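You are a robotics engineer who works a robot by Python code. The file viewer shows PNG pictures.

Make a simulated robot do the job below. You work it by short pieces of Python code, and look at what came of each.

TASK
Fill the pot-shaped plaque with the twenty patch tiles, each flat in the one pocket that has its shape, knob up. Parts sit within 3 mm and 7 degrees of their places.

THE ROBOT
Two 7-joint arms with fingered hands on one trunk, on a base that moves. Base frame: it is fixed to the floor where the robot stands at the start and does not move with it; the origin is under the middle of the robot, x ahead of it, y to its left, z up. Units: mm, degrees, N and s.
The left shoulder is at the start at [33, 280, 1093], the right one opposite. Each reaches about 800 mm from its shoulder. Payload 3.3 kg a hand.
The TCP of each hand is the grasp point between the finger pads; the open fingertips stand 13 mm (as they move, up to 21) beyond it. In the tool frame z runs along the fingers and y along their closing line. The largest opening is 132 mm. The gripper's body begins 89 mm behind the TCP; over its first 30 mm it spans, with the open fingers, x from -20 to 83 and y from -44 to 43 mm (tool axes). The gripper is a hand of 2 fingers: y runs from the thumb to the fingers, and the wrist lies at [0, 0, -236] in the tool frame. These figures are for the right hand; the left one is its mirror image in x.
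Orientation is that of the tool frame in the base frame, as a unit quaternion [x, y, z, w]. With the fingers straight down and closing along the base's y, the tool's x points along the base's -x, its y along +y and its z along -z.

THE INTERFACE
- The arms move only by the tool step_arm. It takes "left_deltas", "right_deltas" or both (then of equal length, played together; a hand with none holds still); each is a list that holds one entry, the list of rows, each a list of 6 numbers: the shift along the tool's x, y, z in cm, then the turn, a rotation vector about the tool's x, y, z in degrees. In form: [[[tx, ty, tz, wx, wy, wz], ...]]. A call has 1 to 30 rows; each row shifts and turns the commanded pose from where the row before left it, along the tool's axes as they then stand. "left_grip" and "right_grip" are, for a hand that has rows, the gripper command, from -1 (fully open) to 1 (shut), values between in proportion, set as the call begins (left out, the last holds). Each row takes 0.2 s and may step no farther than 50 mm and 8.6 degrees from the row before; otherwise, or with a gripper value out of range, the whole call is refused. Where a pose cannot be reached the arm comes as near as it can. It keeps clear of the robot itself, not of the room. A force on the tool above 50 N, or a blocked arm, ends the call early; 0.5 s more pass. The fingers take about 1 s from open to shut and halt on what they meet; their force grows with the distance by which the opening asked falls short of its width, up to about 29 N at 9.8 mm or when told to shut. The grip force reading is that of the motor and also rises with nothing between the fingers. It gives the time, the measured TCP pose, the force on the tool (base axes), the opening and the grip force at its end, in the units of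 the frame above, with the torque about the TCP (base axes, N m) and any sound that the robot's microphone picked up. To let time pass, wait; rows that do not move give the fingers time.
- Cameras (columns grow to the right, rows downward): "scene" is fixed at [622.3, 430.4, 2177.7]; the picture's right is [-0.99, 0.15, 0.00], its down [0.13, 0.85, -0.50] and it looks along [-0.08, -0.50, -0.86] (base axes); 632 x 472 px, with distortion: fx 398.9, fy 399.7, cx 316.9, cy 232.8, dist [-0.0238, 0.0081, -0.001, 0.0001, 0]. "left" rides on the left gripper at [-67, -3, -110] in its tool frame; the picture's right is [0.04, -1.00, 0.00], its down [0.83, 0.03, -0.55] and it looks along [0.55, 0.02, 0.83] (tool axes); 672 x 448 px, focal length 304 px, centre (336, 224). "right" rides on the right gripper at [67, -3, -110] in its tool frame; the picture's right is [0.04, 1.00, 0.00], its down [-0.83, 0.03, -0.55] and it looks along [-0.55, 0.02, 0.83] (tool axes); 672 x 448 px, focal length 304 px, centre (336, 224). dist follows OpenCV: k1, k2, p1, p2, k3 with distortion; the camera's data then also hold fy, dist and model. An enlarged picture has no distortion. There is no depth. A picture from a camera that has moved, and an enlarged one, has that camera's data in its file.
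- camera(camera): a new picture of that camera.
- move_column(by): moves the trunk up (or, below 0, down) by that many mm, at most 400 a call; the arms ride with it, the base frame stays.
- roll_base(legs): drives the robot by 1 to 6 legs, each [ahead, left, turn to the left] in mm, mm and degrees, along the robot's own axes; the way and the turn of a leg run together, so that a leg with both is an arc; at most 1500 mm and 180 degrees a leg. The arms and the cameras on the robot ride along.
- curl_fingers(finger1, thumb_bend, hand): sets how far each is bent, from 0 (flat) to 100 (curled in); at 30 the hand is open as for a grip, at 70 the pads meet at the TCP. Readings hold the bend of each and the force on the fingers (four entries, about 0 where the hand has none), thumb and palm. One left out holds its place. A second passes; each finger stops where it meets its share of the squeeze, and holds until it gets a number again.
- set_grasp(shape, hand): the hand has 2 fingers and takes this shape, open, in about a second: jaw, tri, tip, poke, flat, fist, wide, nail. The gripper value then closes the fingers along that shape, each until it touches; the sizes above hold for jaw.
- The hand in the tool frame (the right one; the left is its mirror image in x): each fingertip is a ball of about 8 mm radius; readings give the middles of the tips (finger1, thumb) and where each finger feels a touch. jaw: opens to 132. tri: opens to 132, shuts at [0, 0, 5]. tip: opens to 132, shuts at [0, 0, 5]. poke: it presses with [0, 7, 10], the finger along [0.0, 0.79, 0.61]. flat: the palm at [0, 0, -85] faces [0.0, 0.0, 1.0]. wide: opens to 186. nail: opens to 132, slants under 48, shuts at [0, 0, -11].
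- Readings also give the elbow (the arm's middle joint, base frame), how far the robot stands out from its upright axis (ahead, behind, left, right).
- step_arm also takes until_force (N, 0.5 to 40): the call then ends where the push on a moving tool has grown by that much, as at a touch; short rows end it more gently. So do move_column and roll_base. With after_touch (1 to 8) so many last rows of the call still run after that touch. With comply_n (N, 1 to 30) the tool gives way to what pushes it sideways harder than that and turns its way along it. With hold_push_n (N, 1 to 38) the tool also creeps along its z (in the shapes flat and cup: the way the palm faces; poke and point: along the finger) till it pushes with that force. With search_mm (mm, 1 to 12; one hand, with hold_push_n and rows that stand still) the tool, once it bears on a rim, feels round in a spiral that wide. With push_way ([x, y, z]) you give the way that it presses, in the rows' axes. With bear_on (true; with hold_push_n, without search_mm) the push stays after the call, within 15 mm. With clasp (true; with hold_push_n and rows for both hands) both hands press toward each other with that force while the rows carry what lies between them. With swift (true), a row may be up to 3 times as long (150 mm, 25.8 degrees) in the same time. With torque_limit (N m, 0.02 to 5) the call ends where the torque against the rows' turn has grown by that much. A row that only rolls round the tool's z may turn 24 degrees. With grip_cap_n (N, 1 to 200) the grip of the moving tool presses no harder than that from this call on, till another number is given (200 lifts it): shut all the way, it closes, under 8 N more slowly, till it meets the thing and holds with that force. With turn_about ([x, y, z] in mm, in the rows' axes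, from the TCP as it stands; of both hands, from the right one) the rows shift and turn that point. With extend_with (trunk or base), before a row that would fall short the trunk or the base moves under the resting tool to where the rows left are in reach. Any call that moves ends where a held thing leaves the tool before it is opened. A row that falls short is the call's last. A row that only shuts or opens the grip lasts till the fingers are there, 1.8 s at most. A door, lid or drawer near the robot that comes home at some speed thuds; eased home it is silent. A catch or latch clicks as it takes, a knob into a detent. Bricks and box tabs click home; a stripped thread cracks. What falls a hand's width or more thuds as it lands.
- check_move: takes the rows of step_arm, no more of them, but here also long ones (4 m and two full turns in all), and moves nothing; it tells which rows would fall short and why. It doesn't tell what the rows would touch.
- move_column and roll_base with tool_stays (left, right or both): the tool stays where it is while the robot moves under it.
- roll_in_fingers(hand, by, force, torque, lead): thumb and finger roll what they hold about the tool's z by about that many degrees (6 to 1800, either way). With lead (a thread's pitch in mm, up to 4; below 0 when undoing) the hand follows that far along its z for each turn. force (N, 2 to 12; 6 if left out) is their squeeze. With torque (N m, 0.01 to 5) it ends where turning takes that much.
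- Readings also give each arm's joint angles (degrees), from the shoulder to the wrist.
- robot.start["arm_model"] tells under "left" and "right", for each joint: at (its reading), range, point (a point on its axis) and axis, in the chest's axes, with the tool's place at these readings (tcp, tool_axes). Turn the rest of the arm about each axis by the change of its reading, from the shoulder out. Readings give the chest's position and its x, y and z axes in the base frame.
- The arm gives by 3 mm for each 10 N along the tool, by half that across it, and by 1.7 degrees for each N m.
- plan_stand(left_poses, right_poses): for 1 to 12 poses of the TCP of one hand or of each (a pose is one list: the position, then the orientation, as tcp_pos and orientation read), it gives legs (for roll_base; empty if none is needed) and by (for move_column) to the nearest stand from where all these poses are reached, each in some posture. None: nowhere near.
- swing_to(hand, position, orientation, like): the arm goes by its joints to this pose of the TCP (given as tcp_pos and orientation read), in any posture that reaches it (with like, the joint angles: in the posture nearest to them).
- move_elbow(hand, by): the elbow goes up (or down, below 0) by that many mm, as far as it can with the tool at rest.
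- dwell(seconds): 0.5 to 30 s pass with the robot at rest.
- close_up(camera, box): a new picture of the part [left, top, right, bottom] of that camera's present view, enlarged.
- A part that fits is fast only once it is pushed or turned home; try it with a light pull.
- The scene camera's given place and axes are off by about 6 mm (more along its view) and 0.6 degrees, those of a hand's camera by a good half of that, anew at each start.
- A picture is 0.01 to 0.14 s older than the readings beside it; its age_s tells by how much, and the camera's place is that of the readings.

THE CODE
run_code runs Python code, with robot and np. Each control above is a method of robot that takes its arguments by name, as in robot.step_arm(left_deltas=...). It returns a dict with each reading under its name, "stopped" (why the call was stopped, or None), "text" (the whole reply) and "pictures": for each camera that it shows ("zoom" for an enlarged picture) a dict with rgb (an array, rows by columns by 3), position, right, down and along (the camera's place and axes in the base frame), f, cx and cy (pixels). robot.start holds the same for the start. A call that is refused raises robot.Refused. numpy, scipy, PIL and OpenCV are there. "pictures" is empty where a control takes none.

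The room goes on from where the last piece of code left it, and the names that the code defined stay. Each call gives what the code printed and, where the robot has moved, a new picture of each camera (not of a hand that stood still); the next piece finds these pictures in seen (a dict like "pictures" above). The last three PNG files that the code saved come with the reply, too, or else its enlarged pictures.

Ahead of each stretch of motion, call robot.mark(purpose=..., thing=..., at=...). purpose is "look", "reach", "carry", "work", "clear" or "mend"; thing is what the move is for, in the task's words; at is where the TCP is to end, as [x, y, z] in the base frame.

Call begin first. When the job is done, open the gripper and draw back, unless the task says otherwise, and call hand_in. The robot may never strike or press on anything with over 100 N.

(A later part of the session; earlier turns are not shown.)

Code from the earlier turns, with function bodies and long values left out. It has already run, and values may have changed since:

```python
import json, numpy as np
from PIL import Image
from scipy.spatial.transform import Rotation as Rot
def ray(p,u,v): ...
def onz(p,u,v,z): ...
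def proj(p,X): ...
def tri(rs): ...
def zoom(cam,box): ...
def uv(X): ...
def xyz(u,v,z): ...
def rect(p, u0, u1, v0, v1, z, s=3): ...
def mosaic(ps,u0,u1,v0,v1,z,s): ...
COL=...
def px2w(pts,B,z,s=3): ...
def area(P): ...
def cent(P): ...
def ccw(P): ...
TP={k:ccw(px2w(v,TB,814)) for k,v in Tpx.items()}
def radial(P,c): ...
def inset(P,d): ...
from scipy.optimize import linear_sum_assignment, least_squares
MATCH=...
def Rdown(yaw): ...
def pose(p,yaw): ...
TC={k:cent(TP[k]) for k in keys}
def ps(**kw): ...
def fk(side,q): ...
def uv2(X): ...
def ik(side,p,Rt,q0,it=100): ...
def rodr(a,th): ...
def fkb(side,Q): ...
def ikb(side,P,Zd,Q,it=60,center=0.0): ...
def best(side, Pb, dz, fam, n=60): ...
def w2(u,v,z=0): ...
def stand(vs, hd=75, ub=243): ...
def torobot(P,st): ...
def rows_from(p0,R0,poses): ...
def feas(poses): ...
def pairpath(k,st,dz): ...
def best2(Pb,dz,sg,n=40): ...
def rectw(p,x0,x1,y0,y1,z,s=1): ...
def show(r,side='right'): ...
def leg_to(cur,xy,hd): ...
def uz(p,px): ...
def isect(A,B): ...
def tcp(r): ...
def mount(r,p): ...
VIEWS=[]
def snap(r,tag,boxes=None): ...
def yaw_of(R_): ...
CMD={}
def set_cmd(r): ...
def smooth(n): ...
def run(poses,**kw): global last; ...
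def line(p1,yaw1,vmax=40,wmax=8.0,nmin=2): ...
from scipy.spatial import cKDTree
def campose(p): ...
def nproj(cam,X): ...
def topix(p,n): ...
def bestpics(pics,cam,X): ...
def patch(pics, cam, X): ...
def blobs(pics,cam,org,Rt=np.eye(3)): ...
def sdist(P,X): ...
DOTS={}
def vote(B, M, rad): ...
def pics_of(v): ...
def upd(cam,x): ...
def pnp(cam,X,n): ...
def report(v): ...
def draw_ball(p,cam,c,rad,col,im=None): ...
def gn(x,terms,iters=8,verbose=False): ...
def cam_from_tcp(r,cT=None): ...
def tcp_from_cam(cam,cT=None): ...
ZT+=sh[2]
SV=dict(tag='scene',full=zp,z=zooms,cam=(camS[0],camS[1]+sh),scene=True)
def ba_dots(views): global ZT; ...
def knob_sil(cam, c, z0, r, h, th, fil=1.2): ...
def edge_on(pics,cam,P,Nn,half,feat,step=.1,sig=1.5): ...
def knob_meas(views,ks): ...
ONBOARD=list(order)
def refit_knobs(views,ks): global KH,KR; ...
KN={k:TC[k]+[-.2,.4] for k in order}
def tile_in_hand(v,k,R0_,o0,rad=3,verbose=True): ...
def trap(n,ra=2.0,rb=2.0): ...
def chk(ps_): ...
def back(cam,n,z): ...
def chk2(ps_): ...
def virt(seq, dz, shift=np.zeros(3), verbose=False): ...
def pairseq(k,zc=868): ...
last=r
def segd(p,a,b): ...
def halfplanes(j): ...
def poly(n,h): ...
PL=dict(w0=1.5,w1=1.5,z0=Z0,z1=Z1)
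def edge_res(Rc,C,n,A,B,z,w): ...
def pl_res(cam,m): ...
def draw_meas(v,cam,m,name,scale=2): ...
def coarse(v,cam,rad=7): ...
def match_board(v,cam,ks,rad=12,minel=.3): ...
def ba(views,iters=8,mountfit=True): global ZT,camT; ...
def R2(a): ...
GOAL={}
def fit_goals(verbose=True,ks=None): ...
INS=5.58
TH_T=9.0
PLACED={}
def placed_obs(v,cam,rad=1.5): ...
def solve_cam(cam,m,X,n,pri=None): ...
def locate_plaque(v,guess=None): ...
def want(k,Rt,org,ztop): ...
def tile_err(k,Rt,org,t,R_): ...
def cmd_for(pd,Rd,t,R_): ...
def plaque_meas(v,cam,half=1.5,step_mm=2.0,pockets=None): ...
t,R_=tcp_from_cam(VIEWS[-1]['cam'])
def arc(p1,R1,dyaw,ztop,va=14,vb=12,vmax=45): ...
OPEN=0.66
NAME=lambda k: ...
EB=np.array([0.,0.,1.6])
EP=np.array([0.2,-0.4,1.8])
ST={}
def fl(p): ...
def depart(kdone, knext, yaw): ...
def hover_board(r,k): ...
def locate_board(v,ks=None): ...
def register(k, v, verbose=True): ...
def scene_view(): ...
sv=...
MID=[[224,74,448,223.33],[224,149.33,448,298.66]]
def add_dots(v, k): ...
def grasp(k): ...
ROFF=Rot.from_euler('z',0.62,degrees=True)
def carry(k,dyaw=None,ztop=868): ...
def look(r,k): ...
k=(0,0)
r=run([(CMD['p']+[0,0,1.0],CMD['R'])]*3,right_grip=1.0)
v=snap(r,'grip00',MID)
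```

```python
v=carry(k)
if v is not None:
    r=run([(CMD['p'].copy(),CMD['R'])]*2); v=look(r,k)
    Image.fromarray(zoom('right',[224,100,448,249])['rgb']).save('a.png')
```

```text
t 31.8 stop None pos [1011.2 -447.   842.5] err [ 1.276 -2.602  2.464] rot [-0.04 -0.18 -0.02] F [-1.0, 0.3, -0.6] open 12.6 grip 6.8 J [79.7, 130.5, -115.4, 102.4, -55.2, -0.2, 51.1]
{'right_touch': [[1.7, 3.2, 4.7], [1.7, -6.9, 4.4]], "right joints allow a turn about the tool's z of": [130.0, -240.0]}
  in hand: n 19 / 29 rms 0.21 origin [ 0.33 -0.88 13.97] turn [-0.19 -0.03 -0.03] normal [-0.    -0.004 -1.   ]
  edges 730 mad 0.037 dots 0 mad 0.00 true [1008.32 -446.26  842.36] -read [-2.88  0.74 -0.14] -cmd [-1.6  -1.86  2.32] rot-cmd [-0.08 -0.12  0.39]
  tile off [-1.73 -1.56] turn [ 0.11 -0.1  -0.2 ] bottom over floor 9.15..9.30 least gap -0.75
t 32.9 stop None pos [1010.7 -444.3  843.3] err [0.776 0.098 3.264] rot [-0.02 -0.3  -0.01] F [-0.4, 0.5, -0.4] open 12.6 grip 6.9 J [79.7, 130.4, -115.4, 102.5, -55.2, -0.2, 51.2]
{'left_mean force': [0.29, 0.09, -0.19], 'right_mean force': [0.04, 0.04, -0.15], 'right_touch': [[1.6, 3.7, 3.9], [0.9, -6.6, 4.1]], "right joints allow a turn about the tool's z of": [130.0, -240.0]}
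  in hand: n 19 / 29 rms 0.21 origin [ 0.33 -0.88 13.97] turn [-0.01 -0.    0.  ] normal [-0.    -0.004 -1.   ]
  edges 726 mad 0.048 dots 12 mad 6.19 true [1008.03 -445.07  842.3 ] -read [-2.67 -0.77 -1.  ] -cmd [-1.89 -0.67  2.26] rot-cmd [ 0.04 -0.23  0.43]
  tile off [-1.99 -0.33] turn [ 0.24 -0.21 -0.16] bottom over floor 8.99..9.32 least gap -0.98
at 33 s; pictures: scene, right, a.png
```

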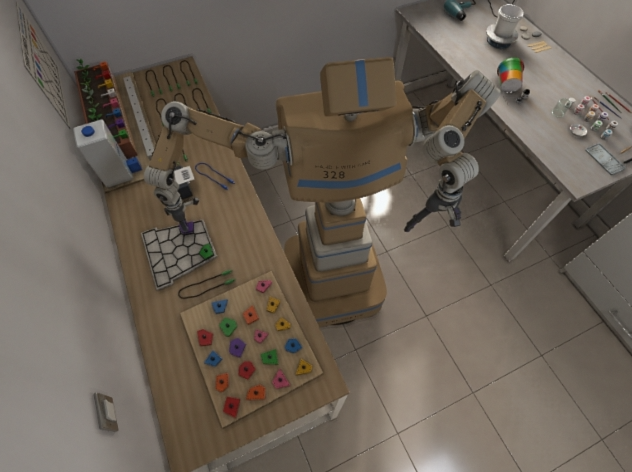

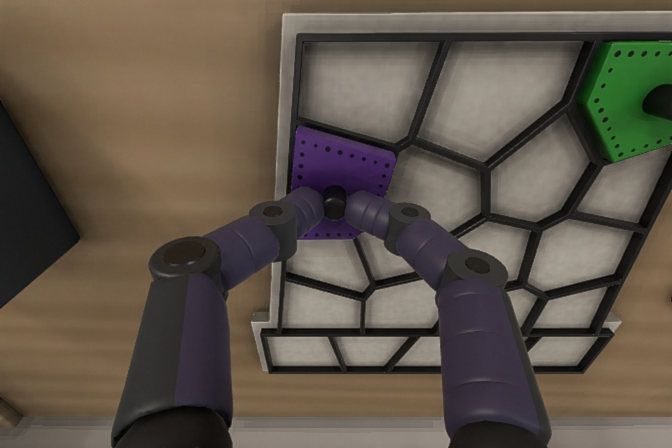

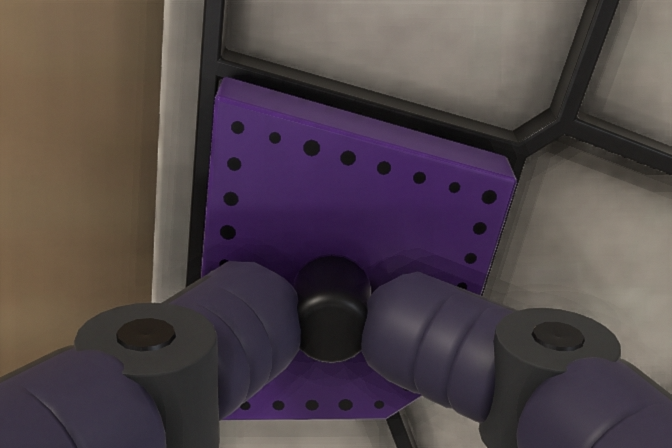

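```python
PL_old=dict(PLACED); PLACED.clear()
v['filled']=[17]
def relocate(v,filled):
    v['filled']=filled; cam=v['cam']
    for half in (1.3,.8):
        m=plaque_meas(v,cam,half); cam,s=solve_cam(cam,m,[],[])
    v['cam']=cam; v['pl']=m
relocate(VIEWS[-1],[17]); relocate(VIEWS[-2],[17])
ba([SV]+VIEWS); fit_goals(ks=[(0,0),(1,3),(1,0),(2,0),(4,1),(0,2)]); fit_goals(False)
print(register((0,2),v)); print(register((0,2),sv))
def joint_z(k,views):
    M=DOTS[k]-KN[k]; data=[]
    for vv in views:
        a,c,z=register(k,vv,False); B,im,F=blobs(pics_of(vv),vv['cam'],np.r_[c,z]); d,j=cKDTree(M@R2(a).T).query(B); ok=d<1
        data.append((vv['cam'],M[j[ok]],nproj(vv['cam'],np.c_[B[ok]+c,np.full(ok.sum(),z)]),2393 if vv.get('scene') else 900))
    s=least_squares(lambda x:np.concatenate([((nproj(cm,np.c_[Mj@R2(x[0]).T+x[1:3],np.full(len(Mj),x[3])])-n)*f).ravel() for cm,Mj,n,f in data]),np.r_[a,c,z],loss='soft_l1',f_scale=.5)
    print('joint: off',(s.x[1:3]-GOAL[k][1]).round(2),'turn %.2f'%np.degrees(s.x[0]-GOAL[k][0]),'top over floor %.2f'%(s.x[3]-PL['z0']),'rms %.2f'%np.sqrt(np.mean(s.fun**2)))
    return s.x[0],s.x[1:3],s.x[3]
sv['cam']=SV['cam']
PLACED[0,2]=joint_z((0,2),[v,sv])
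ST['hand']=tile_in_hand(v,k,*ST['hand']); ST['t'],ST['R']=locate_plaque(v); ST['err']=tile_err(k,*ST['hand'],ST['t'],ST['R'])
```

```text
gn it 4 [(2110, 0.22), (4912, 0.18), (14, 0.7), (1, 0.78), (1102, 0.0), (88, 0.01), (21, 0.0), (1, 0.35)]
ZT 819.06 {'w0': np.float64(1.46), 'w1': np.float64(1.34), 'z0': np.float64(810.14), 'z1': np.float64(815.75), 'sb': np.float64(-0.02)} mount [-0.01  0.02 -0.52] [ 0.5  -0.49  0.03] pitch 85.82 rim 249.39
(0, 0) 16 ang -66.6 knob-centroid [-0.08  0.07] inset 5.64 rms 0.085 max 0.17
(1, 3) 19 ang -146.2 knob-centroid [0.02 0.03] inset 5.47 rms 0.063 max 0.17
(1, 0) 18 ang -173.8 knob-centroid [0.   0.04] inset 5.58 rms 0.019 max 0.04
(2, 0) 5 ang 153.8 knob-centroid [-0.02 -0.02] inset 5.62 rms 0.024 max 0.05
(4, 1) 6 ang -67.6 knob-centroid [-0.2   0.11] inset 5.49 rms 0.057 max 0.14
(0, 2) 17 ang 20.4 knob-centroid [-0.  0.] inset 5.55 rms 0.037 max 0.10
   (0, 2) n 12 off [-0.38  1.42] turn -0.03 rms 0.67 | free fit: tilt [0.01 0.01] d [ 0.07 -0.89  1.03] rms 0.10
(np.float64(0.35523339871585285), array([ 933.424, -329.274]), np.float64(819.1395327430828))
   (0, 2) n 12 off [-0.84 -0.02] turn -0.07 rms 0.02 | free fit: tilt [ 0.16 -0.02] d [ 0.08 -0.19 -0.34] rms 0.02
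(np.float64(0.3544861431230073), array([ 932.964, -330.718]), np.float64(819.1395327430828))
joint: off [-0.32  0.49] turn 0.05 top over floor 10.06 rms 0.13
  in hand: n 19 / 29 rms 0.20 origin [ 0.29 -0.89 14.05] turn [0.04 0.06 0.08] normal [-0.001 -0.004 -1.   ]
  edges 723 mad 0.025 dots 12 mad 0.07 true [1008.88 -445.14  842.35] -read [-1.82 -0.84 -0.95] -cmd [-1.05 -0.74  2.31] rot-cmd [ 0.04 -0.22  0.5 ]
  tile off [-1.9 -0.3] turn [ 0.18 -0.16 -0.14] bottom over floor 9.02..9.27 least gap -0.88
at 33 s; pictures: none, as the robot has not moved
```

```python
TH_T=10.0
def settle(ps_,n=1): return ps_+[ps_[-1]]*n
def seat(k):
    Rt,org=ST['hand']
    for it in range(3):
        off,w,gap,hb=tile_err(k,*ST['hand'],ST['t'],ST['R']) if it==0 else ST['err']
        if gap>0.35: break
        pd,Rd=want(k,*ST['hand'],PL['z1']+TH_T+1.2); pc,Rc=cmd_for(pd,Rd,ST['t'],ST['R'])
        if it>0: pc[2]=min(pc[2],CMD['p'][2]) if hb.min()>6.2 else pc[2]
        r=run(settle([(pc,Rc)],1)); look(r,k)
    else: return False
    pd,Rd=want(k,*ST['hand'],PL['z0']+TH_T-.4); pc,Rc=cmd_for(pd,Rd,ST['t'],ST['R']); p_=CMD['p'].copy(); pc[:2]=p_[:2]+.8*(pc-p_)[:2]
    z_=p_[2]; r=run([(np.r_[pc[:2],z_+(pc[2]-z_)*s],Rc) for s in (.2,.65,1)],until_force=7)
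    v=look(r,k); off,w,gap,hb=ST['err']
    if r['stopped']: CMD['p'][2]=ST['t'][2]-1.5
    return hb.max()<1.5 and gap>-.4
ok=seat(k); print(ok); Image.fromarray(VIEWS[-1]['z'][4]['rgb']).save('a.png')
```

```text
tile off [-1.9 -0.3] turn [ 0.18 -0.16 -0.14] bottom over floor 8.02..8.27 least gap -0.88
t 33.5 stop None pos [1013.5 -444.7  841.3] err [ 1.637 -0.65   2.616] rot [ 0.14 -0.34 -0.16] F [-0.1, -0.2, -0.1] open 12.6 grip 6.1 J [79.8, 130.0, -115.6, 101.6, -55.1, 0.2, 50.9]
{'right_touch': [[0.6, 3.2, 4.9], [0.7, -6.5, 3.5]], "right joints allow a turn about the tool's z of": [130.0, -240.0]}
  in hand: n 19 / 29 rms 0.20 origin [ 0.29 -0.89 14.05] turn [ 0.01  0.   -0.  ] normal [-0.001 -0.004 -1.   ]
  edges 719 mad 0.028 dots 12 mad 0.07 true [1011.68 -444.95  841.38] -read [-1.82 -0.25  0.08] -cmd [-0.19 -0.9   2.69] rot-cmd [ 0.25 -0.36  0.31]
  tile off [ 0.9 -0.1] turn [ 0.2  -0.14 -0.18] bottom over floor 7.05..7.29 least gap 0.17
t 34.1 stop None pos [1011.7 -444.2  840.7] err [ 0.701 -0.303  2.393] rot [-0.14 -0.3   0.12] F [-0.1, -0.4, -0.2] open 12.6 grip 6.5 J [79.6, 129.3, -115.5, 101.8, -55.5, 0.0, 51.2]
{'right_touch': [[0.9, 3.3, 4.2], [1.4, -7.3, 3.1]], "right joints allow a turn about the tool's z of": [130.0, -240.0]}
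  in hand: n 19 / 29 rms 0.22 origin [ 0.29 -0.88 14.05] turn [-0.02 -0.01 -0.  ] normal [-0.001 -0.004 -1.   ]
  edges 709 mad 0.026 dots 12 mad 0.09 true [1010.37 -443.42  840.98] -read [-1.33  0.78  0.28] -cmd [-0.63  0.48  2.67] rot-cmd [-0.12 -0.38  0.65]
  tile off [-0.43  1.29] turn [-0.34 -0.03  0.35] bottom over floor 6.66..6.93 least gap -0.27
t 34.7 stop None pos [1012.9 -443.8  840. ] err [1.456 1.467 1.693] rot [ 0.03  0.19 -0.12] F [-0.1, 0.6, 0.4] open 12.6 grip 6.7 J [79.8, 129.6, -115.8, 100.9, -55.1, 1.0, 50.7]
{'right_touch': [[1.5, 4.1, 3.6], [1.3, -7.1, 3.5]], "right joints allow a turn about the tool's z of": [130.0, -240.0]}
  in hand: n 19 / 29 rms 0.20 origin [ 0.3  -0.89 14.04] turn [ 0.01 -0.01  0.01] normal [-0.001 -0.004 -1.   ]
  edges 718 mad 0.025 dots 12 mad 0.06 true [1011.11 -444.86  840.45] -read [-1.79 -1.06  0.45] -cmd [-0.34  0.4   2.15] rot-cmd [0.07 0.08 0.47]
  tile off [ 0.17 -0.03] turn [ 0.17  0.45 -0.18] bottom over floor 5.98..6.53 least gap 0.94
False
at 35 s; pictures: scene, a.png
```

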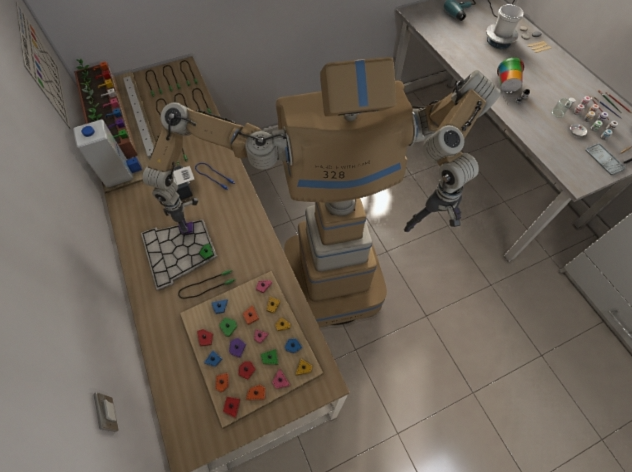

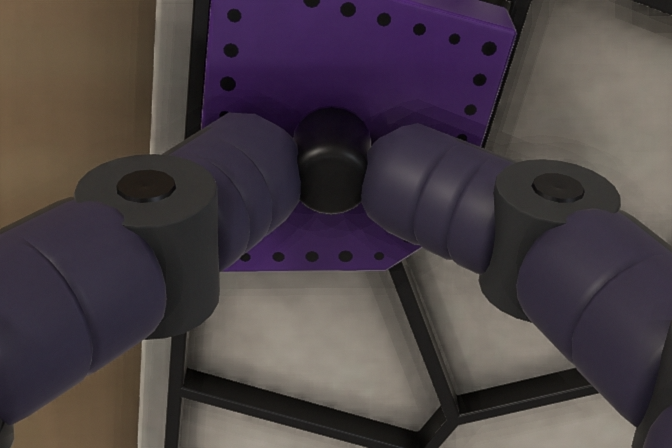

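```python
def lower(k,gain=.65):
    off,w,gap,hb=ST['err']; p_=CMD['p'].copy(); Rc=CMD['R']
    xy=p_[:2]-(gain*off if np.linalg.norm(off)>.3 else 0)
    dz=hb.mean()+.4; zs=[max(hb.min()-6.8,.8)]; zs+=[zs[0]+(dz-zs[0])*s for s in (.4,.8,1)]
    r=run([(np.r_[xy,p_[2]-z],Rc) for z in zs],until_force=7)
    v=look(r,k); off,w,gap,hb=ST['err']
    if r['stopped']: CMD['p'][2]=ST['t'][2]-1.5
    return hb.max()<1.5 and gap>-.4
ok=lower(k); print(ok); Image.fromarray(VIEWS[-1]['z'][4]['rgb']).save('a.png')
```

```text
t 35.8 stop None pos [1012.8 -444.8  832.7] err [1.356 0.467 1.054] rot [ 0.06 -0.04  0.01] F [0.2, 0.0, 0.4] open 12.6 grip 6.2 J [81.6, 129.5, -117.1, 100.1, -55.4, 0.3, 49.9]
{'right_touch': [[0.6, 3.2, 4.3], [-0.2, -8.4, 3.8]], "right joints allow a turn about the tool's z of": [130.0, -240.0]}
  in hand: n 19 / 29 rms 0.22 origin [ 0.2  -0.97 13.9 ] turn [ 0.34 -0.34 -0.08] normal [ 0.005  0.002 -1.   ]
  edges 730 mad 0.024 dots 9 mad 0.07 true [1011.44 -445.2   834.07] -read [-1.36 -0.4   1.37] -cmd [-0.01  0.07  2.42] rot-cmd [0.05 0.06 0.51]
  tile off [ 0.62 -0.43] turn [-0.08  0.02 -0.06] bottom over floor -0.01..0.08 least gap 0.51
True
at 36 s; pictures: scene, right, a.png
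```

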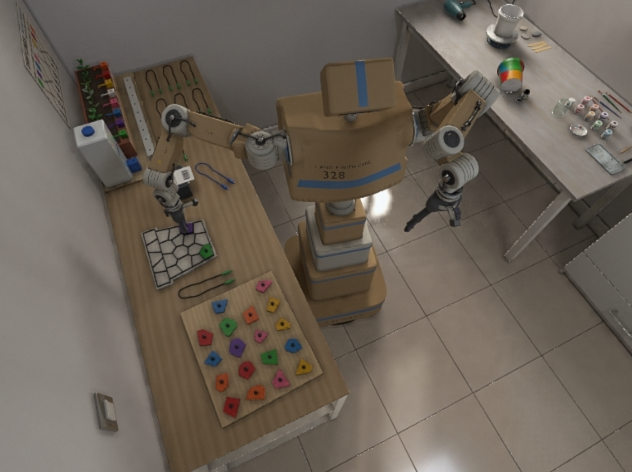

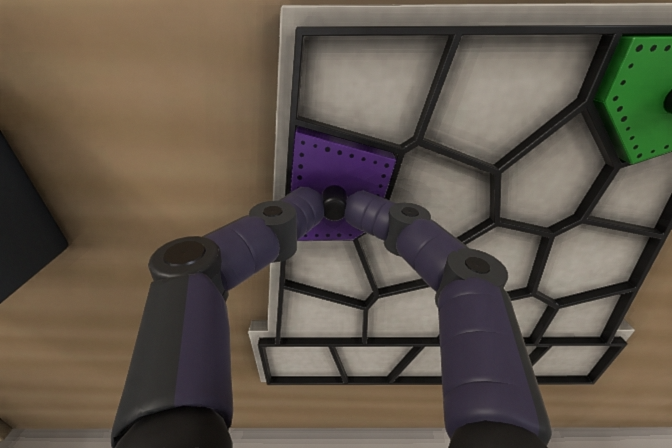

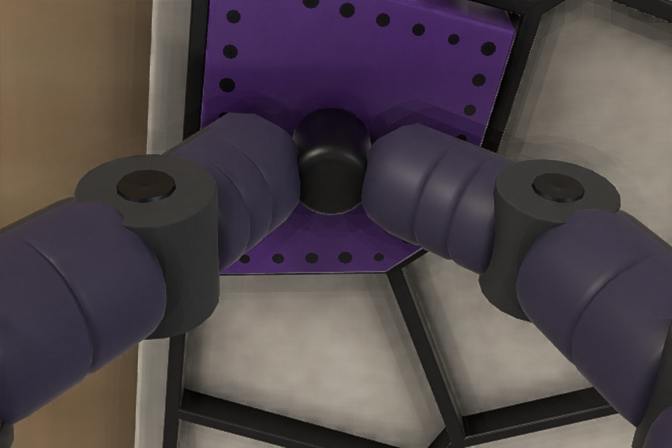

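```python
VERIFIED={(0,2)}
def commit(k):
    Rt,org=ST['hand']; Rw=ST['R']*Rot.from_matrix(Rt); P=ST['t']+ST['R'].apply(org); x=Rw.apply([1,0,0])
    a=np.arctan2(x[1],x[0]); a=GOAL[k][0]+(a-GOAL[k][0]+np.pi)%(2*np.pi)-np.pi
    PLACED[k]=(a,P[:2].copy(),PL['z0']+TH_T)
def placed_obs(v,cam,rad=1.5):
    obs=[]
    for k,(a,c,z) in PLACED.items():
        if k not in VERIFIED and rad<2 and len(VERIFIED)>0 and len(PLACED)<12: continue
        org=np.r_[c,z]; Y=(org-cam[1])@cam[0].T
        if Y[2]<30 or abs(Y[0]/Y[2])>1.3 or abs(Y[1]/Y[2])>.95: continue
        if (cam[1][2]-z)/np.linalg.norm(org-cam[1])<.5: continue
        B,im,F=blobs(pics_of(v),cam,org); M=(DOTS[k]-KN[k])@R2(a).T; t,cn=vote(B,M,rad)
        if cn<6: continue
        d,j=cKDTree(M+t).query(B)
        obs+=[(k,j1,nproj(cam,np.r_[b1+c,z])) for b1,d1,j1 in zip(B,d,j) if d1<1.1]
    return obs
def verify(v):
    for k in PLACED:
        if k in VERIFIED: continue
        org=np.r_[PLACED[k][1],PLACED[k][2]]; cam=v['cam']; Y=(org-cam[1])@cam[0].T
        if Y[2]<30 or abs(Y[0]/Y[2])>1.15 or abs(Y[1]/Y[2])>.8 or (cam[1][2]-org[2])/np.linalg.norm(org-cam[1])<.5: continue
        g=register(k,v)
        if g is not None and np.linalg.norm(g[1]-GOAL[k][1])<1.6: PLACED[k]=g; VERIFIED.add(k)
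def depart(kdone,knext,yaw,ztop=862):
    dy=yaw-ST['yaw']
    ps_=settle(arc(np.r_[KN[knext],ZT+27]-EB,Rdown(yaw),dy,ztop),1)
    if not chk(ps_[:30]): return None
    if kdone is not None:
        commit(kdone)
        robot.mark(purpose='clear',thing=NAME(kdone),at=fl(CMD['p']))
        r=run([(CMD['p'].copy(),CMD['R'])],right_grip=OPEN)
        if r['right_opening']<18: print('not open'); return None
    robot.mark(purpose='reach',thing=NAME(knext),at=fl(np.r_[KN[knext],ZT+14]))
    r=run(ps_[:30]); ST['yaw']=yaw
    return hover_board(r,knext)
def grasp(k):
    add_dots(VIEWS[-1],k)
    t,R_=ST['t'],ST['R']; d=np.r_[KN[k],ZT+14.4]-t
    if np.linalg.norm(d[:2])>6: print('far off',d); return False
    d[:2]*=.85; pc=CMD['p']+d; Rc=CMD['R']; dz=-d[2]
    run([(pc+[0,0,dz*.55],Rc),(pc+[0,0,dz*.15],Rc),(pc,Rc)])
    r=run([(pc,Rc)]*2,right_grip=1.0,grip_cap_n=14)
    v=snap(r,'grip%d%d'%k,MID); ONBOARD.remove(k)
    ST['hand']=tile_in_hand(v,k,R_.inv().as_matrix(),[0,0.0,14.3]); VIEWS.pop()
    print('  fingers',r['right_finger forces'])
    return 6<r['right_opening']<14 and r['right_grasp_force']>5 and ST['hand'][1][2]<16.5 and abs(ST['hand'][1][0])<2.5
def carry(k,dyaw=None,ztop=869):
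    Rt,org=ST['hand']; j=MATCH[k][0]
    pd,Rd=want(k,Rt,org,PL['z1']+TH_T+3.0); Rc=ROFF.inv()*Rd
    dy=(yaw_of(Rc)-yaw_of(CMD['R'])+180)%360-180
    if dyaw is not None: dy+=360*round((dyaw-dy)/360)
    ps_=settle(arc(pd-EP,Rc,dy,ztop),2)[:30]
    if not chk(ps_): return None
    robot.mark(purpose='carry',thing=NAME(k),at=fl(np.r_[pd[:2],PL['z0']+TH_T+14]))
    r=run(ps_); ST['yaw']+=dy
    v=look(r,k); verify(v); return v
ROFF=Rot.from_euler('xyz',[0.03,-0.12,0.55],degrees=True); EP=np.array([-.3,-.2,2.2]); EB=np.array([.3,-.4,2.2])
def pic(): Image.fromarray(zoom('right',[196,84,476,271])['rgb']).save('a.png')
kn=(1,1)
if depart(k,kn,ST['yaw']) is not None:
    k=kn
    if grasp(k): carry(k)
pic()
```

```text
t 36.7 stop None pos [1012.6 -444.9  832.7] err [1.156 0.367 1.054] rot [-0.07  0.06 -0.12] F [0.1, 0.3, 0.8] open 21.2 grip 0.1 J [81.6, 129.5, -117.1, 100.1, -55.4, 0.3, 49.9]
{'left_mean force': [-0.11, -0.11, -0.15], 'right_mean force': [0.13, -0.2, 0.4], "right joints allow a turn about the tool's z of": [130.0, -240.0]}
t 40.8 stop None pos [862.3 -22.4 844.6] err [-0.101  0.969  0.741] rot [-0.    0.   -0.02] F [0.3, -0.2, -0.4] open 21.8 grip 0.0 J [85.8, 52.7, -106.4, 61.0, -70.4, 6.9, 90.7]
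{"right joints allow a turn about the tool's z of": [90.0, -280.0]}
  dots 113 tiles 5 rms 0.09 true [862.78 -23.14 844.93] -read [ 0.48 -0.74  0.33] -cmd [0.38 0.23 1.07] rot-cmd [-0.06 -0.    0.47]
  knob in tool [ 0.22 -0.57 25.87]
t 41.7 stop None pos [862.9 -23.4 833.6] err [0.565 0.503 1.207] rot [-0.13  0.1  -0.02] F [-0.6, -0.5, 0.1] open 21.8 grip 0.1 J [84.1, 52.1, -106.3, 60.0, -68.9, 6.9, 90.5]
{"right joints allow a turn about the tool's z of": [90.0, -280.0]}
t 43.1 stop None pos [862.8 -23.3 833.7] err [0.465 0.603 1.307] rot [-0.    0.   -0.02] F [0.2, 0.1, 0.1] open 8.0 grip 14.0 J [84.1, 52.1, -106.3, 60.1, -68.9, 6.8, 90.6]
{'left_mean force': [0.04, -0.02, 0.2], 'right_mean force': [-0.27, 0.04, 0.15], 'right_touch': [[0.1, 6.2, 4.9], [0.0, -6.5, 5.0]], "right joints allow a turn about the tool's z of": [90.0, -280.0]}
  in hand: n 22 / 33 rms 0.05 origin [-0.56  1.09 14.29] turn [-0.71  0.05  0.34] normal [-0.001 -0.013 -1.   ]
  fingers [12.4, 0.0, 0.0, 0.0, 12.5, 0.0]
t 48.4 stop None pos [1019.4 -293.3  843.6] err [1.336 0.918 2.743] rot [-0.27 -0.05 -0.27] F [-0.5, 0.8, -1.3] open 7.9 grip 13.7 J [88.5, 106.4, -112.9, 90.6, -64.1, 0.4, -90.4]
{'left_mean force': [-0.16, 0.36, -0.13], 'right_mean force': [0.21, 0.78, -0.5], 'right_touch': [[0.1, 5.9, 5.2], [-1.1, -5.4, 4.1]], "right joints allow a turn about the tool's z of": [270.0, -80.0]}
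  in hand: n 22 / 33 rms 0.05 origin [-0.59  1.03 14.26] turn [ 0.3  -0.    0.09] normal [-0.001 -0.008 -1.   ]
  edges 349 mad 0.053 dots 13 mad 0.12 true [1019.73 -292.95  843.49] -read [ 0.33  0.35 -0.11] -cmd [1.67 1.26 2.64] rot-cmd [-0.11 -0.    0.4 ]
  tile off [1.92 1.5 ] turn [ 0.16  0.06 -0.24] bottom over floor 9.01..9.17 least gap -1.48
   (0, 0) not seen well
at 48 s; pictures: scene, right, a.png
```

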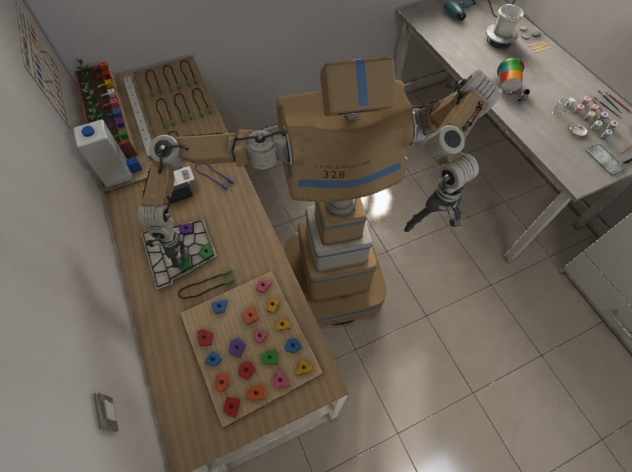

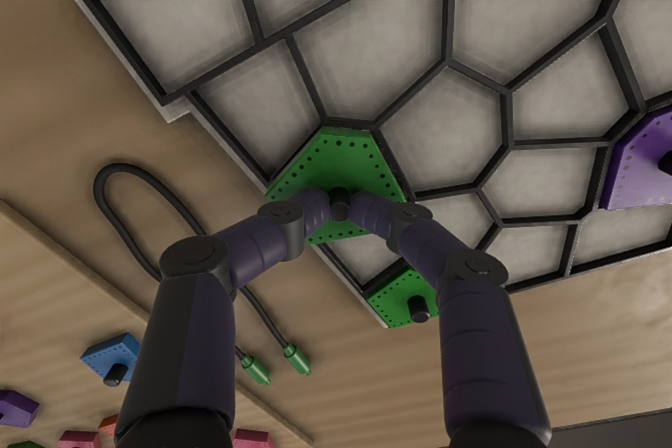

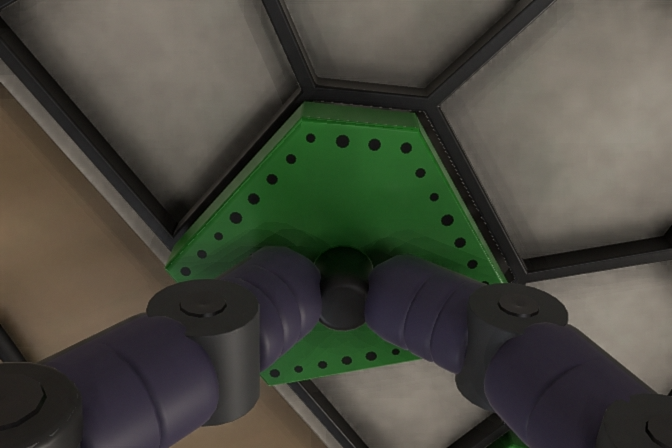

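```python
def seat(k,direct=1.0):
    for it in range(4):
        off,w,gap,hb=ST['err']
        if np.linalg.norm(off)<direct and abs(w[2])<.9 and np.linalg.norm(w[:2])<2.5: break
        pc=CMD['p'].copy(); pc[:2]-=.78*off; pc[2]-=max(0,hb.min()-7.0) if hb.min()>6.2 else -0.5
        Rc=CMD['R']
        if abs(w[2])>.6 or np.linalg.norm(w[:2])>1.5: Rc=Rot.from_rotvec(-np.radians(w)*.85)*Rc
        r=run([((CMD['p']+pc)/2,Rc),(pc,Rc),(pc,Rc)]); look(r,k)
    else: return False
    return lower(k)
ok=seat(k); print(ok); pic()
```

```text
t 49.1 stop None pos [1018.7 -294.9  842. ] err [2.131 0.485 3.153] rot [-0.27 -0.05 -0.27] F [-0.3, -0.1, -0.6] open 7.9 grip 13.6 J [88.4, 106.6, -113.3, 91.2, -63.6, 0.2, -90.1]
{'right_touch': [[-0.3, 5.9, 4.8], [-0.2, -5.2, 4.1]], "right joints allow a turn about the tool's z of": [270.0, -80.0]}
  in hand: n 22 / 33 rms 0.04 origin [-0.59  1.03 14.26] turn [ 0.02 -0.01  0.01] normal [-0.001 -0.008 -1.   ]
  edges 301 mad 0.054 dots 13 mad 0.09 true [1018.01 -294.13  841.69] -read [-0.69  0.77 -0.31] -cmd [1.44 1.26 2.85] rot-cmd [-0.12 -0.03  0.4 ]
  tile off [0.2  0.32] turn [ 0.16  0.04 -0.25] bottom over floor 7.19..7.37 least gap 0.59
t 50.8 stop None pos [1016.4 -294.   833.6] err [-0.042  1.593  2.424] rot [-0.27 -0.05 -0.27] F [-0.4, -1.0, 2.8] open 8.0 grip 14.1 J [88.0, 105.8, -115.3, 90.7, -61.3, 0.5, -89.8]
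{'right_touch': [[-0.1, 6.6, 5.3], [0.5, -6.0, 5.7]], "right joints allow a turn about the tool's z of": [270.0, -80.0]}
  in hand: n 22 / 33 rms 0.05 origin [-0.57  1.22 14.19] turn [-0.21  0.07 -0.12] normal [-0.002 -0.012 -1.   ]
  edges 294 mad 0.049 dots 12 mad 0.13 true [1017.23 -294.22  834.36] -read [ 0.83 -0.22  0.76] -cmd [0.79 1.37 3.18] rot-cmd [-0.11 -0.02  0.39]
  tile off [-0.6   0.04] turn [-0.06  0.01 -0.13] bottom over floor -0.02..0.05 least gap 0.40
True
at 51 s; pictures: scene, right, a.png
```

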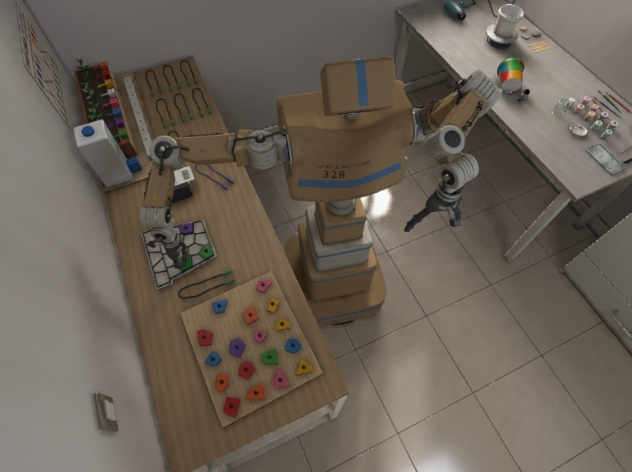

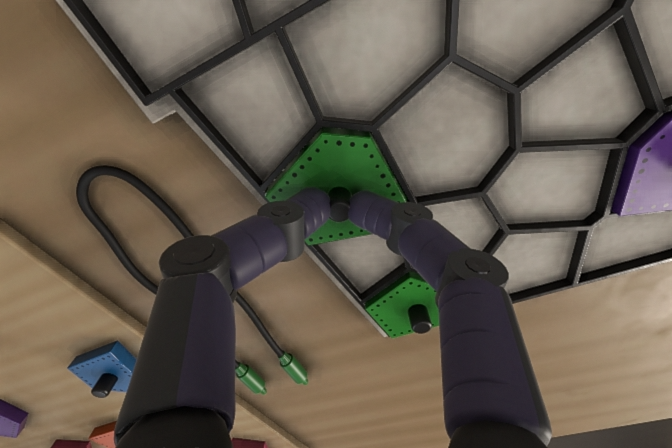

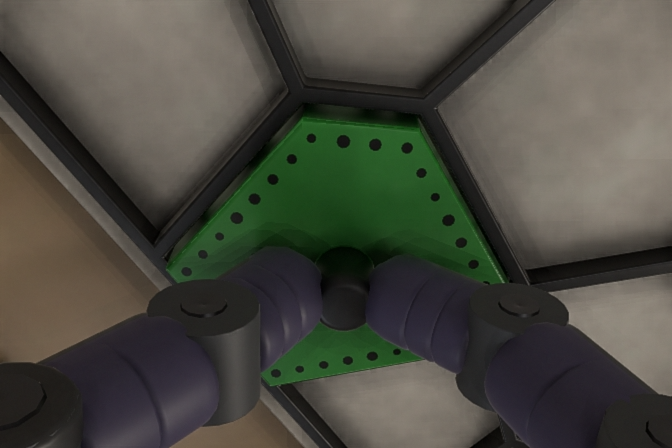

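```python
EDATA=[]
def efit(where,yaw):
    rows=[];ys=[];zs=[]
    for vv in VIEWS[EFROM:]:
        if 'cmd' not in vv or 'cam' not in vv or not (vv['tag'].startswith(('pk','hov'))): continue
        t,R_=tcp_from_cam(vv['cam']); e=t-vv['cmd'][0]
        if vv['tag'].startswith('pk') and t[2]<838: continue
        pl=float(vv['tag'].startswith('pk') or vv['tag'].startswith('hover17')); y=np.radians(yaw_of(vv['cmd'][1])); c,s=np.cos(y),np.sin(y)
        rows+=[[1,0,pl-.5,0,c,-s],[0,1,0,pl-.5,s,c]]; ys+=list(e[:2]); zs.append((pl,e[2]))
    A=np.array(rows); x=np.linalg.solve(A.T@A+np.diag([.05,.05,.5,.5,.5,.5]),A.T@np.array(ys))
    y=np.radians(yaw); c,s=np.cos(y),np.sin(y); pl=float(where=='p')
    zz=[z for p,z in zs if p==pl][-5:] or [z for p,z in zs][-5:]
    return np.r_[np.array([[1,0,pl-.5,0,c,-s],[0,1,0,pl-.5,s,c]])@x,np.mean(zz)]
EFROM=3
print([efit(w_,y_) for w_ in 'bp' for y_ in (14,80,168)])
def fetch(kdone,kn,yaw=None,dyaw=None):
    global EB,EP,k
    yaw=ST['yaw'] if yaw is None else yaw
    EB=efit('b',yaw)
    if depart(kdone,kn,yaw) is None: return False
    k=kn
    if not grasp(kn): print('grasp?'); return False
    EP=efit('p',yaw+np.degrees(GOAL[kn][0]))
    return carry(kn,dyaw) is not None
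if fetch(k,(0,3)): ok=seat(k); print(ok)
pic()
```

```text
[array([-0.451, -0.298,  1.688]), array([ 0.861, -0.508,  1.688]), array([1.499, 1.062, 1.688]), array([-0.507, -0.426,  2.599]), array([ 0.805, -0.636,  2.599]), array([1.443, 0.934, 2.599])]
t 52.1 stop None pos [1016.6 -293.7  832.4] err [0.158 1.893 1.224] rot [-0.16 -0.07 -0.27] F [-0.2, 0.6, -0.7] open 24.4 grip 14.0 J [88.0, 105.7, -115.5, 90.6, -61.0, 0.5, -89.7]
{'left_mean force': [0.12, 0.29, 0.12], 'right_mean force': [0.2, -0.55, 3.26], "right joints allow a turn about the tool's z of": [270.0, -80.0]}
t 55.3 stop None pos [ 726.9 -160.2  844.3] err [ 0.535 -0.63  -0.071] rot [-0.03 -0.34  0.3 ] F [1.0, 0.5, -0.5] open 20.9 grip 0.0 J [85.1, 60.7, -106.9, 120.5, -72.5, -13.6, -16.9]
{"right joints allow a turn about the tool's z of": [190.0, -150.0]}
  dots 56 tiles 3 rms 0.10 true [ 726.24 -158.9   845.02] -read [-0.66  1.3   0.72] -cmd [-0.13  0.67  0.65] rot-cmd [-0.09 -0.22  0.9 ]
  knob in tool [ 1.42 -0.72 25.97]
t 56.2 stop None pos [ 726.9 -157.2  834.5] err [-0.845  2.03   1.693] rot [-0.02 -0.23  0.3 ] F [0.6, 0.0, -1.1] open 20.9 grip 0.0 J [83.6, 60.5, -107.3, 118.8, -70.9, -14.6, -18.7]
{"right joints allow a turn about the tool's z of": [190.0, -150.0]}
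t 57.7 stop None pos [ 726.8 -157.3  834.7] err [-0.945  1.93   1.893] rot [ 0.09 -0.24  0.3 ] F [-0.2, 0.9, 0.2] open 0.0 grip 13.7 J [83.6, 60.5, -107.3, 118.8, -70.9, -14.6, -18.6]
{'left_mean force': [0.04, -0.07, -0.12], 'right_mean force': [-0.06, 0.01, 0.04], "right joints allow a turn about the tool's z of": [190.0, -150.0]}
Traceback (most recent call last):
  File "code52", line 26, in <module>
    if fetch(k,(0,3)): ok=seat(k); print(ok)
       ~~~~~^^^^^^^^^
  File "code52", line 23, in fetch
    if not grasp(kn): print('grasp?'); return False
           ~~~~~^^^^
  File "code50", line 46, in grasp
    ST['hand']=tile_in_hand(v,k,R_.inv().as_matrix(),[0,0.0,14.3]); VIEWS.pop()
               ~~~~~~~~~~~~^^^^^^^^^^^^^^^^^^^^^^^^^^^^^^^^^^^^^^^
  File "code30", line 16, in tile_in_hand
    c,tt,Ma=bestc
    ^^^^^^^
ValueError: not enough values to unpack (expected 3, got 1)
at 58 s; pictures: scene, right, 541_zoom.png, 545_zoom.png, 546_zoom.png
```

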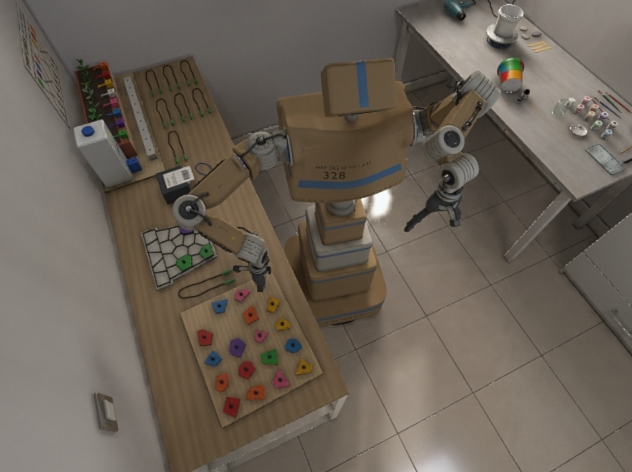

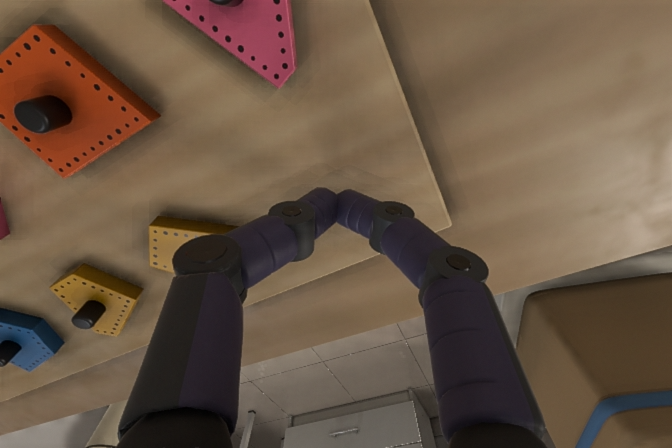

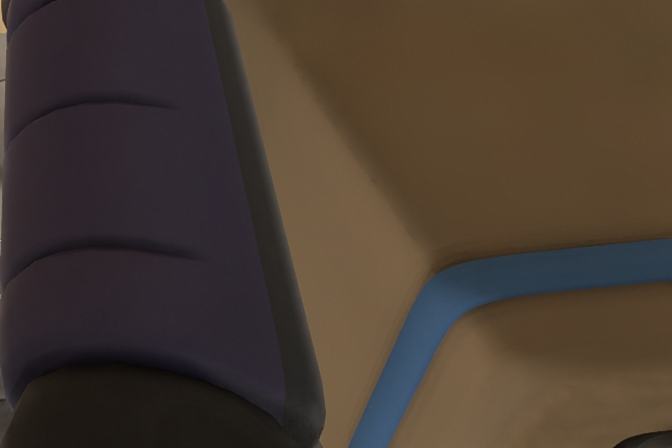

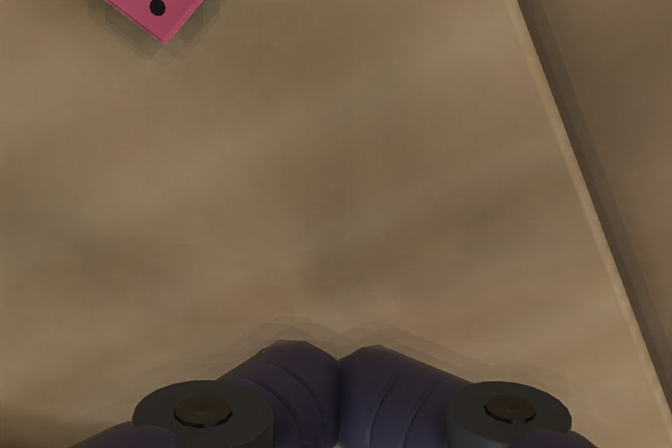

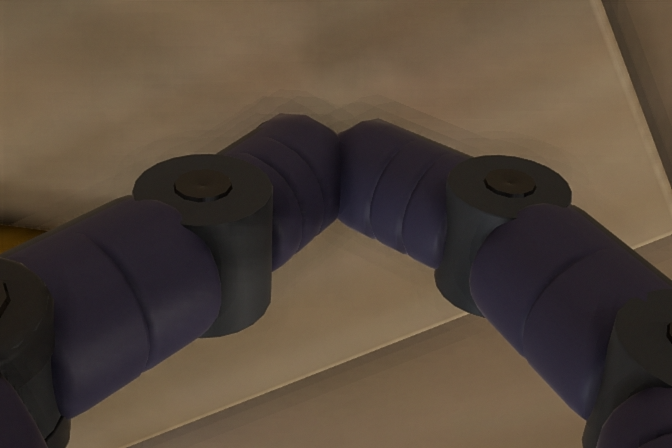

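```python
print([q['tag'] for q in VIEWS[-3:]], KN[0,3])
Image.fromarray(VIEWS[-2]['full']['rgb']).save('a.png')
sb=zoom('scene',[170,265,335,435]); Image.fromarray(sb['rgb']).save('b.png')
Image.fromarray(scene_view()['full']['rgb']).save('c.png')
print(VIEWS[-2]['r']['text'])
```

```text
['pk11', 'hov03', 'grip03'] [ 727.861 -158.499]
time_s: 55.3
left_tcp_pos: [204.6, -102.9, 1222.3]
left_orientation: [0.729, -0.685, 0.0, 0.002]
left_ft_force: [0.0, -0.5, -0.4]
left_torque: [-0.01, -0.02, 0.01]
left_opening: 132.0
left_grasp_force: 0.1
left_shape: jaw
left_bend: [30.0, 30.0]
left_finger forces: [0.0, 0.0, 0.1, 0.1, 0.0, 0.1]
left_fingertips: [[-0.3, 73.8, 5.4], [-0.2, -74.8, 5.0]]
left_joint angles: [153.0, 3.1, -130.3, 82.3, -69.5, 65.5, -112.2]
left_elbow: [96.9, -315.2, 1492.9]
right_tcp_pos: [726.9, -160.2, 844.3]
right_orientation: [0.995, -0.098, 0.003, 0.0]
right_ft_force: [1.0, 0.5, -0.5]
right_torque: [0.01, 0.02, 0.01]
right_opening: 20.9
right_grasp_force: 0.0
right_shape: jaw
right_bend: [63.0, 63.0]
right_finger forces: [0.0, 0.0, 0.0, 0.0, 0.1, 0.0]
right_fingertips: [[0.6, 19.2, 5.8], [0.3, -19.7, 5.0]]
right_joint angles: [85.1, 60.7, -106.9, 120.5, -72.5, -13.6, -16.9]
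right_elbow: [891.3, -247.4, 1219.2]
right joints allow a turn about the tool's z of: [190.0, -150.0]
trunk travel left (down, up): [-524.0, 237.0]
robot x, y, heading: [386.3, -470.4, 93.4]
stands out: [470.0, 288.0, 345.0, 590.0]
chest position: [384.3, -462.0, 1240.8]
chest axes: [[-0.065, 0.9977, -0.0181], [-0.9979, -0.065, 0.0014], [0.0002, 0.0182, 0.9998]]
at 58 s; pictures: a.png, b.png, c.png
```

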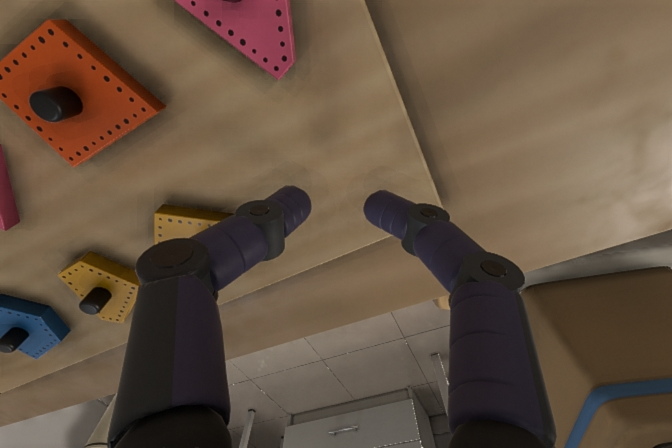

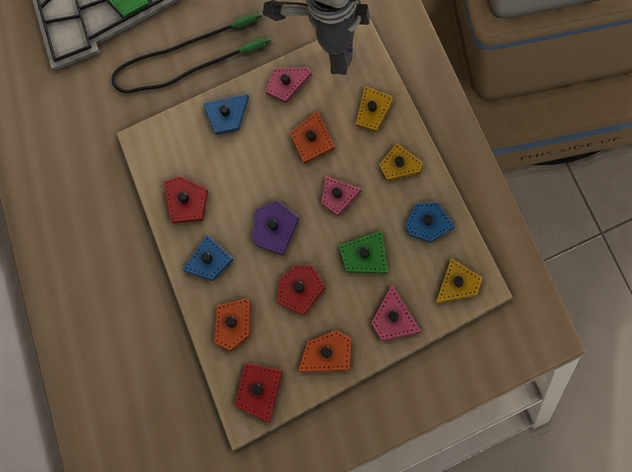

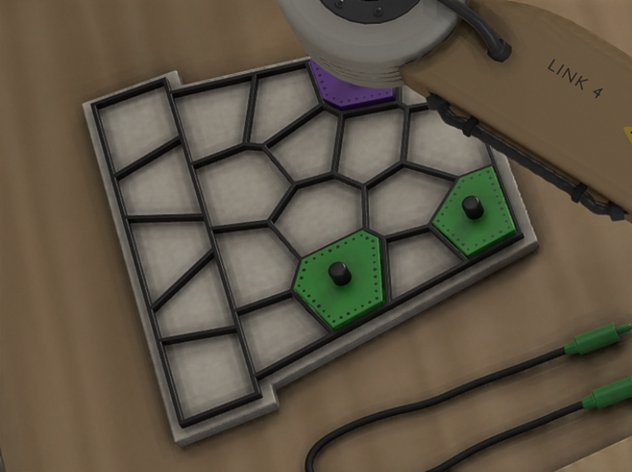

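```python
def scene_board():
    ps_=[zoom('scene',[cx-52.6,cy-39.3,cx+52.6,cy+39.3]) for cx,cy in [(220,310),(275,305),(240,355),(290,350),(245,395),(290,385)]]
    return dict(tag='sb',full=ps_[0],z=ps_[1:],cam=SV['cam'],scene=True)
def find_tile(k,v,c0,angs=range(-180,180,2),rad=15):
    M=DOTS[k]-KN[k]; cam=v['cam']; B,im,F=blobs(pics_of(v),cam,np.r_[c0,ZT]); bc=(0,None,0)
    for da in angs:
        tt,cn=vote(B,M@R2(np.radians(da)).T,rad)
        if cn>bc[0]: bc=(cn,tt,np.radians(da))
    if bc[0]<8: return None
    d,j=cKDTree(M@R2(bc[2]).T+bc[1]).query(B); ok=d<1.2
    s=least_squares(lambda x:(M[j[ok]]@R2(x[0]).T+x[1:]-B[ok]).ravel(),np.r_[bc[2],bc[1]],loss='soft_l1',f_scale=.1)
    return s.x[0],c0+s.x[1:],int(ok.sum()),float(np.sqrt(np.mean(s.fun**2)))
def moved(k,a,c):
    DOTS[k]=(DOTS[k]-KN[k])@R2(a).T+c; TP[k]=(TP[k]-KN[k])@R2(a).T+c; KN[k]=c.copy(); TC[k]=cent(TP[k])
    MATCH[k]=(MATCH[k][0],MATCH[k][1]-np.degrees(a)); GOAL[k]=(GOAL[k][0]-a,GOAL[k][1])
    for vv in [SV]+VIEWS: vv['obs']=[q for q in vv.get('obs',[]) if q[0]!=k]
VIEWS.pop()
sb=scene_board()
for q in ONBOARD:
    g=find_tile(q,sb,KN[q],(-2,0,2),4); print(q,None if g is None else ('%.2f'%np.degrees(g[0]),(g[1]-KN[q]).round(2),g[2]))
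g=find_tile((0,3),sb,KN[0,2]); print(np.degrees(g[0]),g[1:],g[1]-KN[0,3])
sv=scene_view(); sv['filled']=[17,9,16]; m=plaque_meas(sv,sv['cam'],1.5); print('plaque edges',len(m['n']),np.median(abs(m['off'])))
for q in PLACED: register(q,sv)
```

```text
(0, 1) ('-0.04', array([0.01, 0.02]), 21)
(1, 0) ('-0.01', array([ 0.  , -0.05]), 28)
(1, 2) ('0.01', array([0.  , 0.01]), 28)
(1, 3) ('0.00', array([-0.03, -0.01]), 28)
(2, 0) ('-0.01', array([-0.03,  0.03]), 26)
(2, 1) ('0.01', array([0.01, 0.01]), 30)
(2, 2) ('0.02', array([-0.01,  0.01]), 24)
(2, 3) ('0.02', array([-0.06, -0.02]), 25)
(3, 0) ('-0.01', array([-0.02, -0.01]), 26)
(3, 1) ('-0.00', array([ 0.03, -0.01]), 31)
(3, 2) ('0.01', array([ 0.03, -0.01]), 30)
(3, 3) ('-0.06', array([-0.02, -0.  ]), 28)
(4, 0) ('-0.01', array([-0.01,  0.01]), 31)
(4, 1) ('-0.00', array([0., 0.]), 29)
(4, 2) ('0.02', array([ 0.01, -0.01]), 30)
(4, 3) ('-0.01', array([ 0.01, -0.01]), 27)
-0.1621213719741778 (array([ 809.865, -133.582]), 24, 0.031471253655105835) [82.004 24.917]
plaque edges 847 0.0922278560698011
   (0, 2) n 12 off [-0.42  0.44] turn -0.01 rms 0.02 | free fit: tilt [0.15 0.04] d [ 0.28 -0.71 -1.26] rms 0.02
   (0, 0) not seen well
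   (1, 1) n 26 off [0.07 0.64] turn -0.01 rms 0.02 | free fit: tilt [ 0.19 -0.02] d [-0.19  0.36  0.67] rms 0.02
at 58 s; pictures: 554_zoom.png, 555_zoom.png, 556_zoom.png
```

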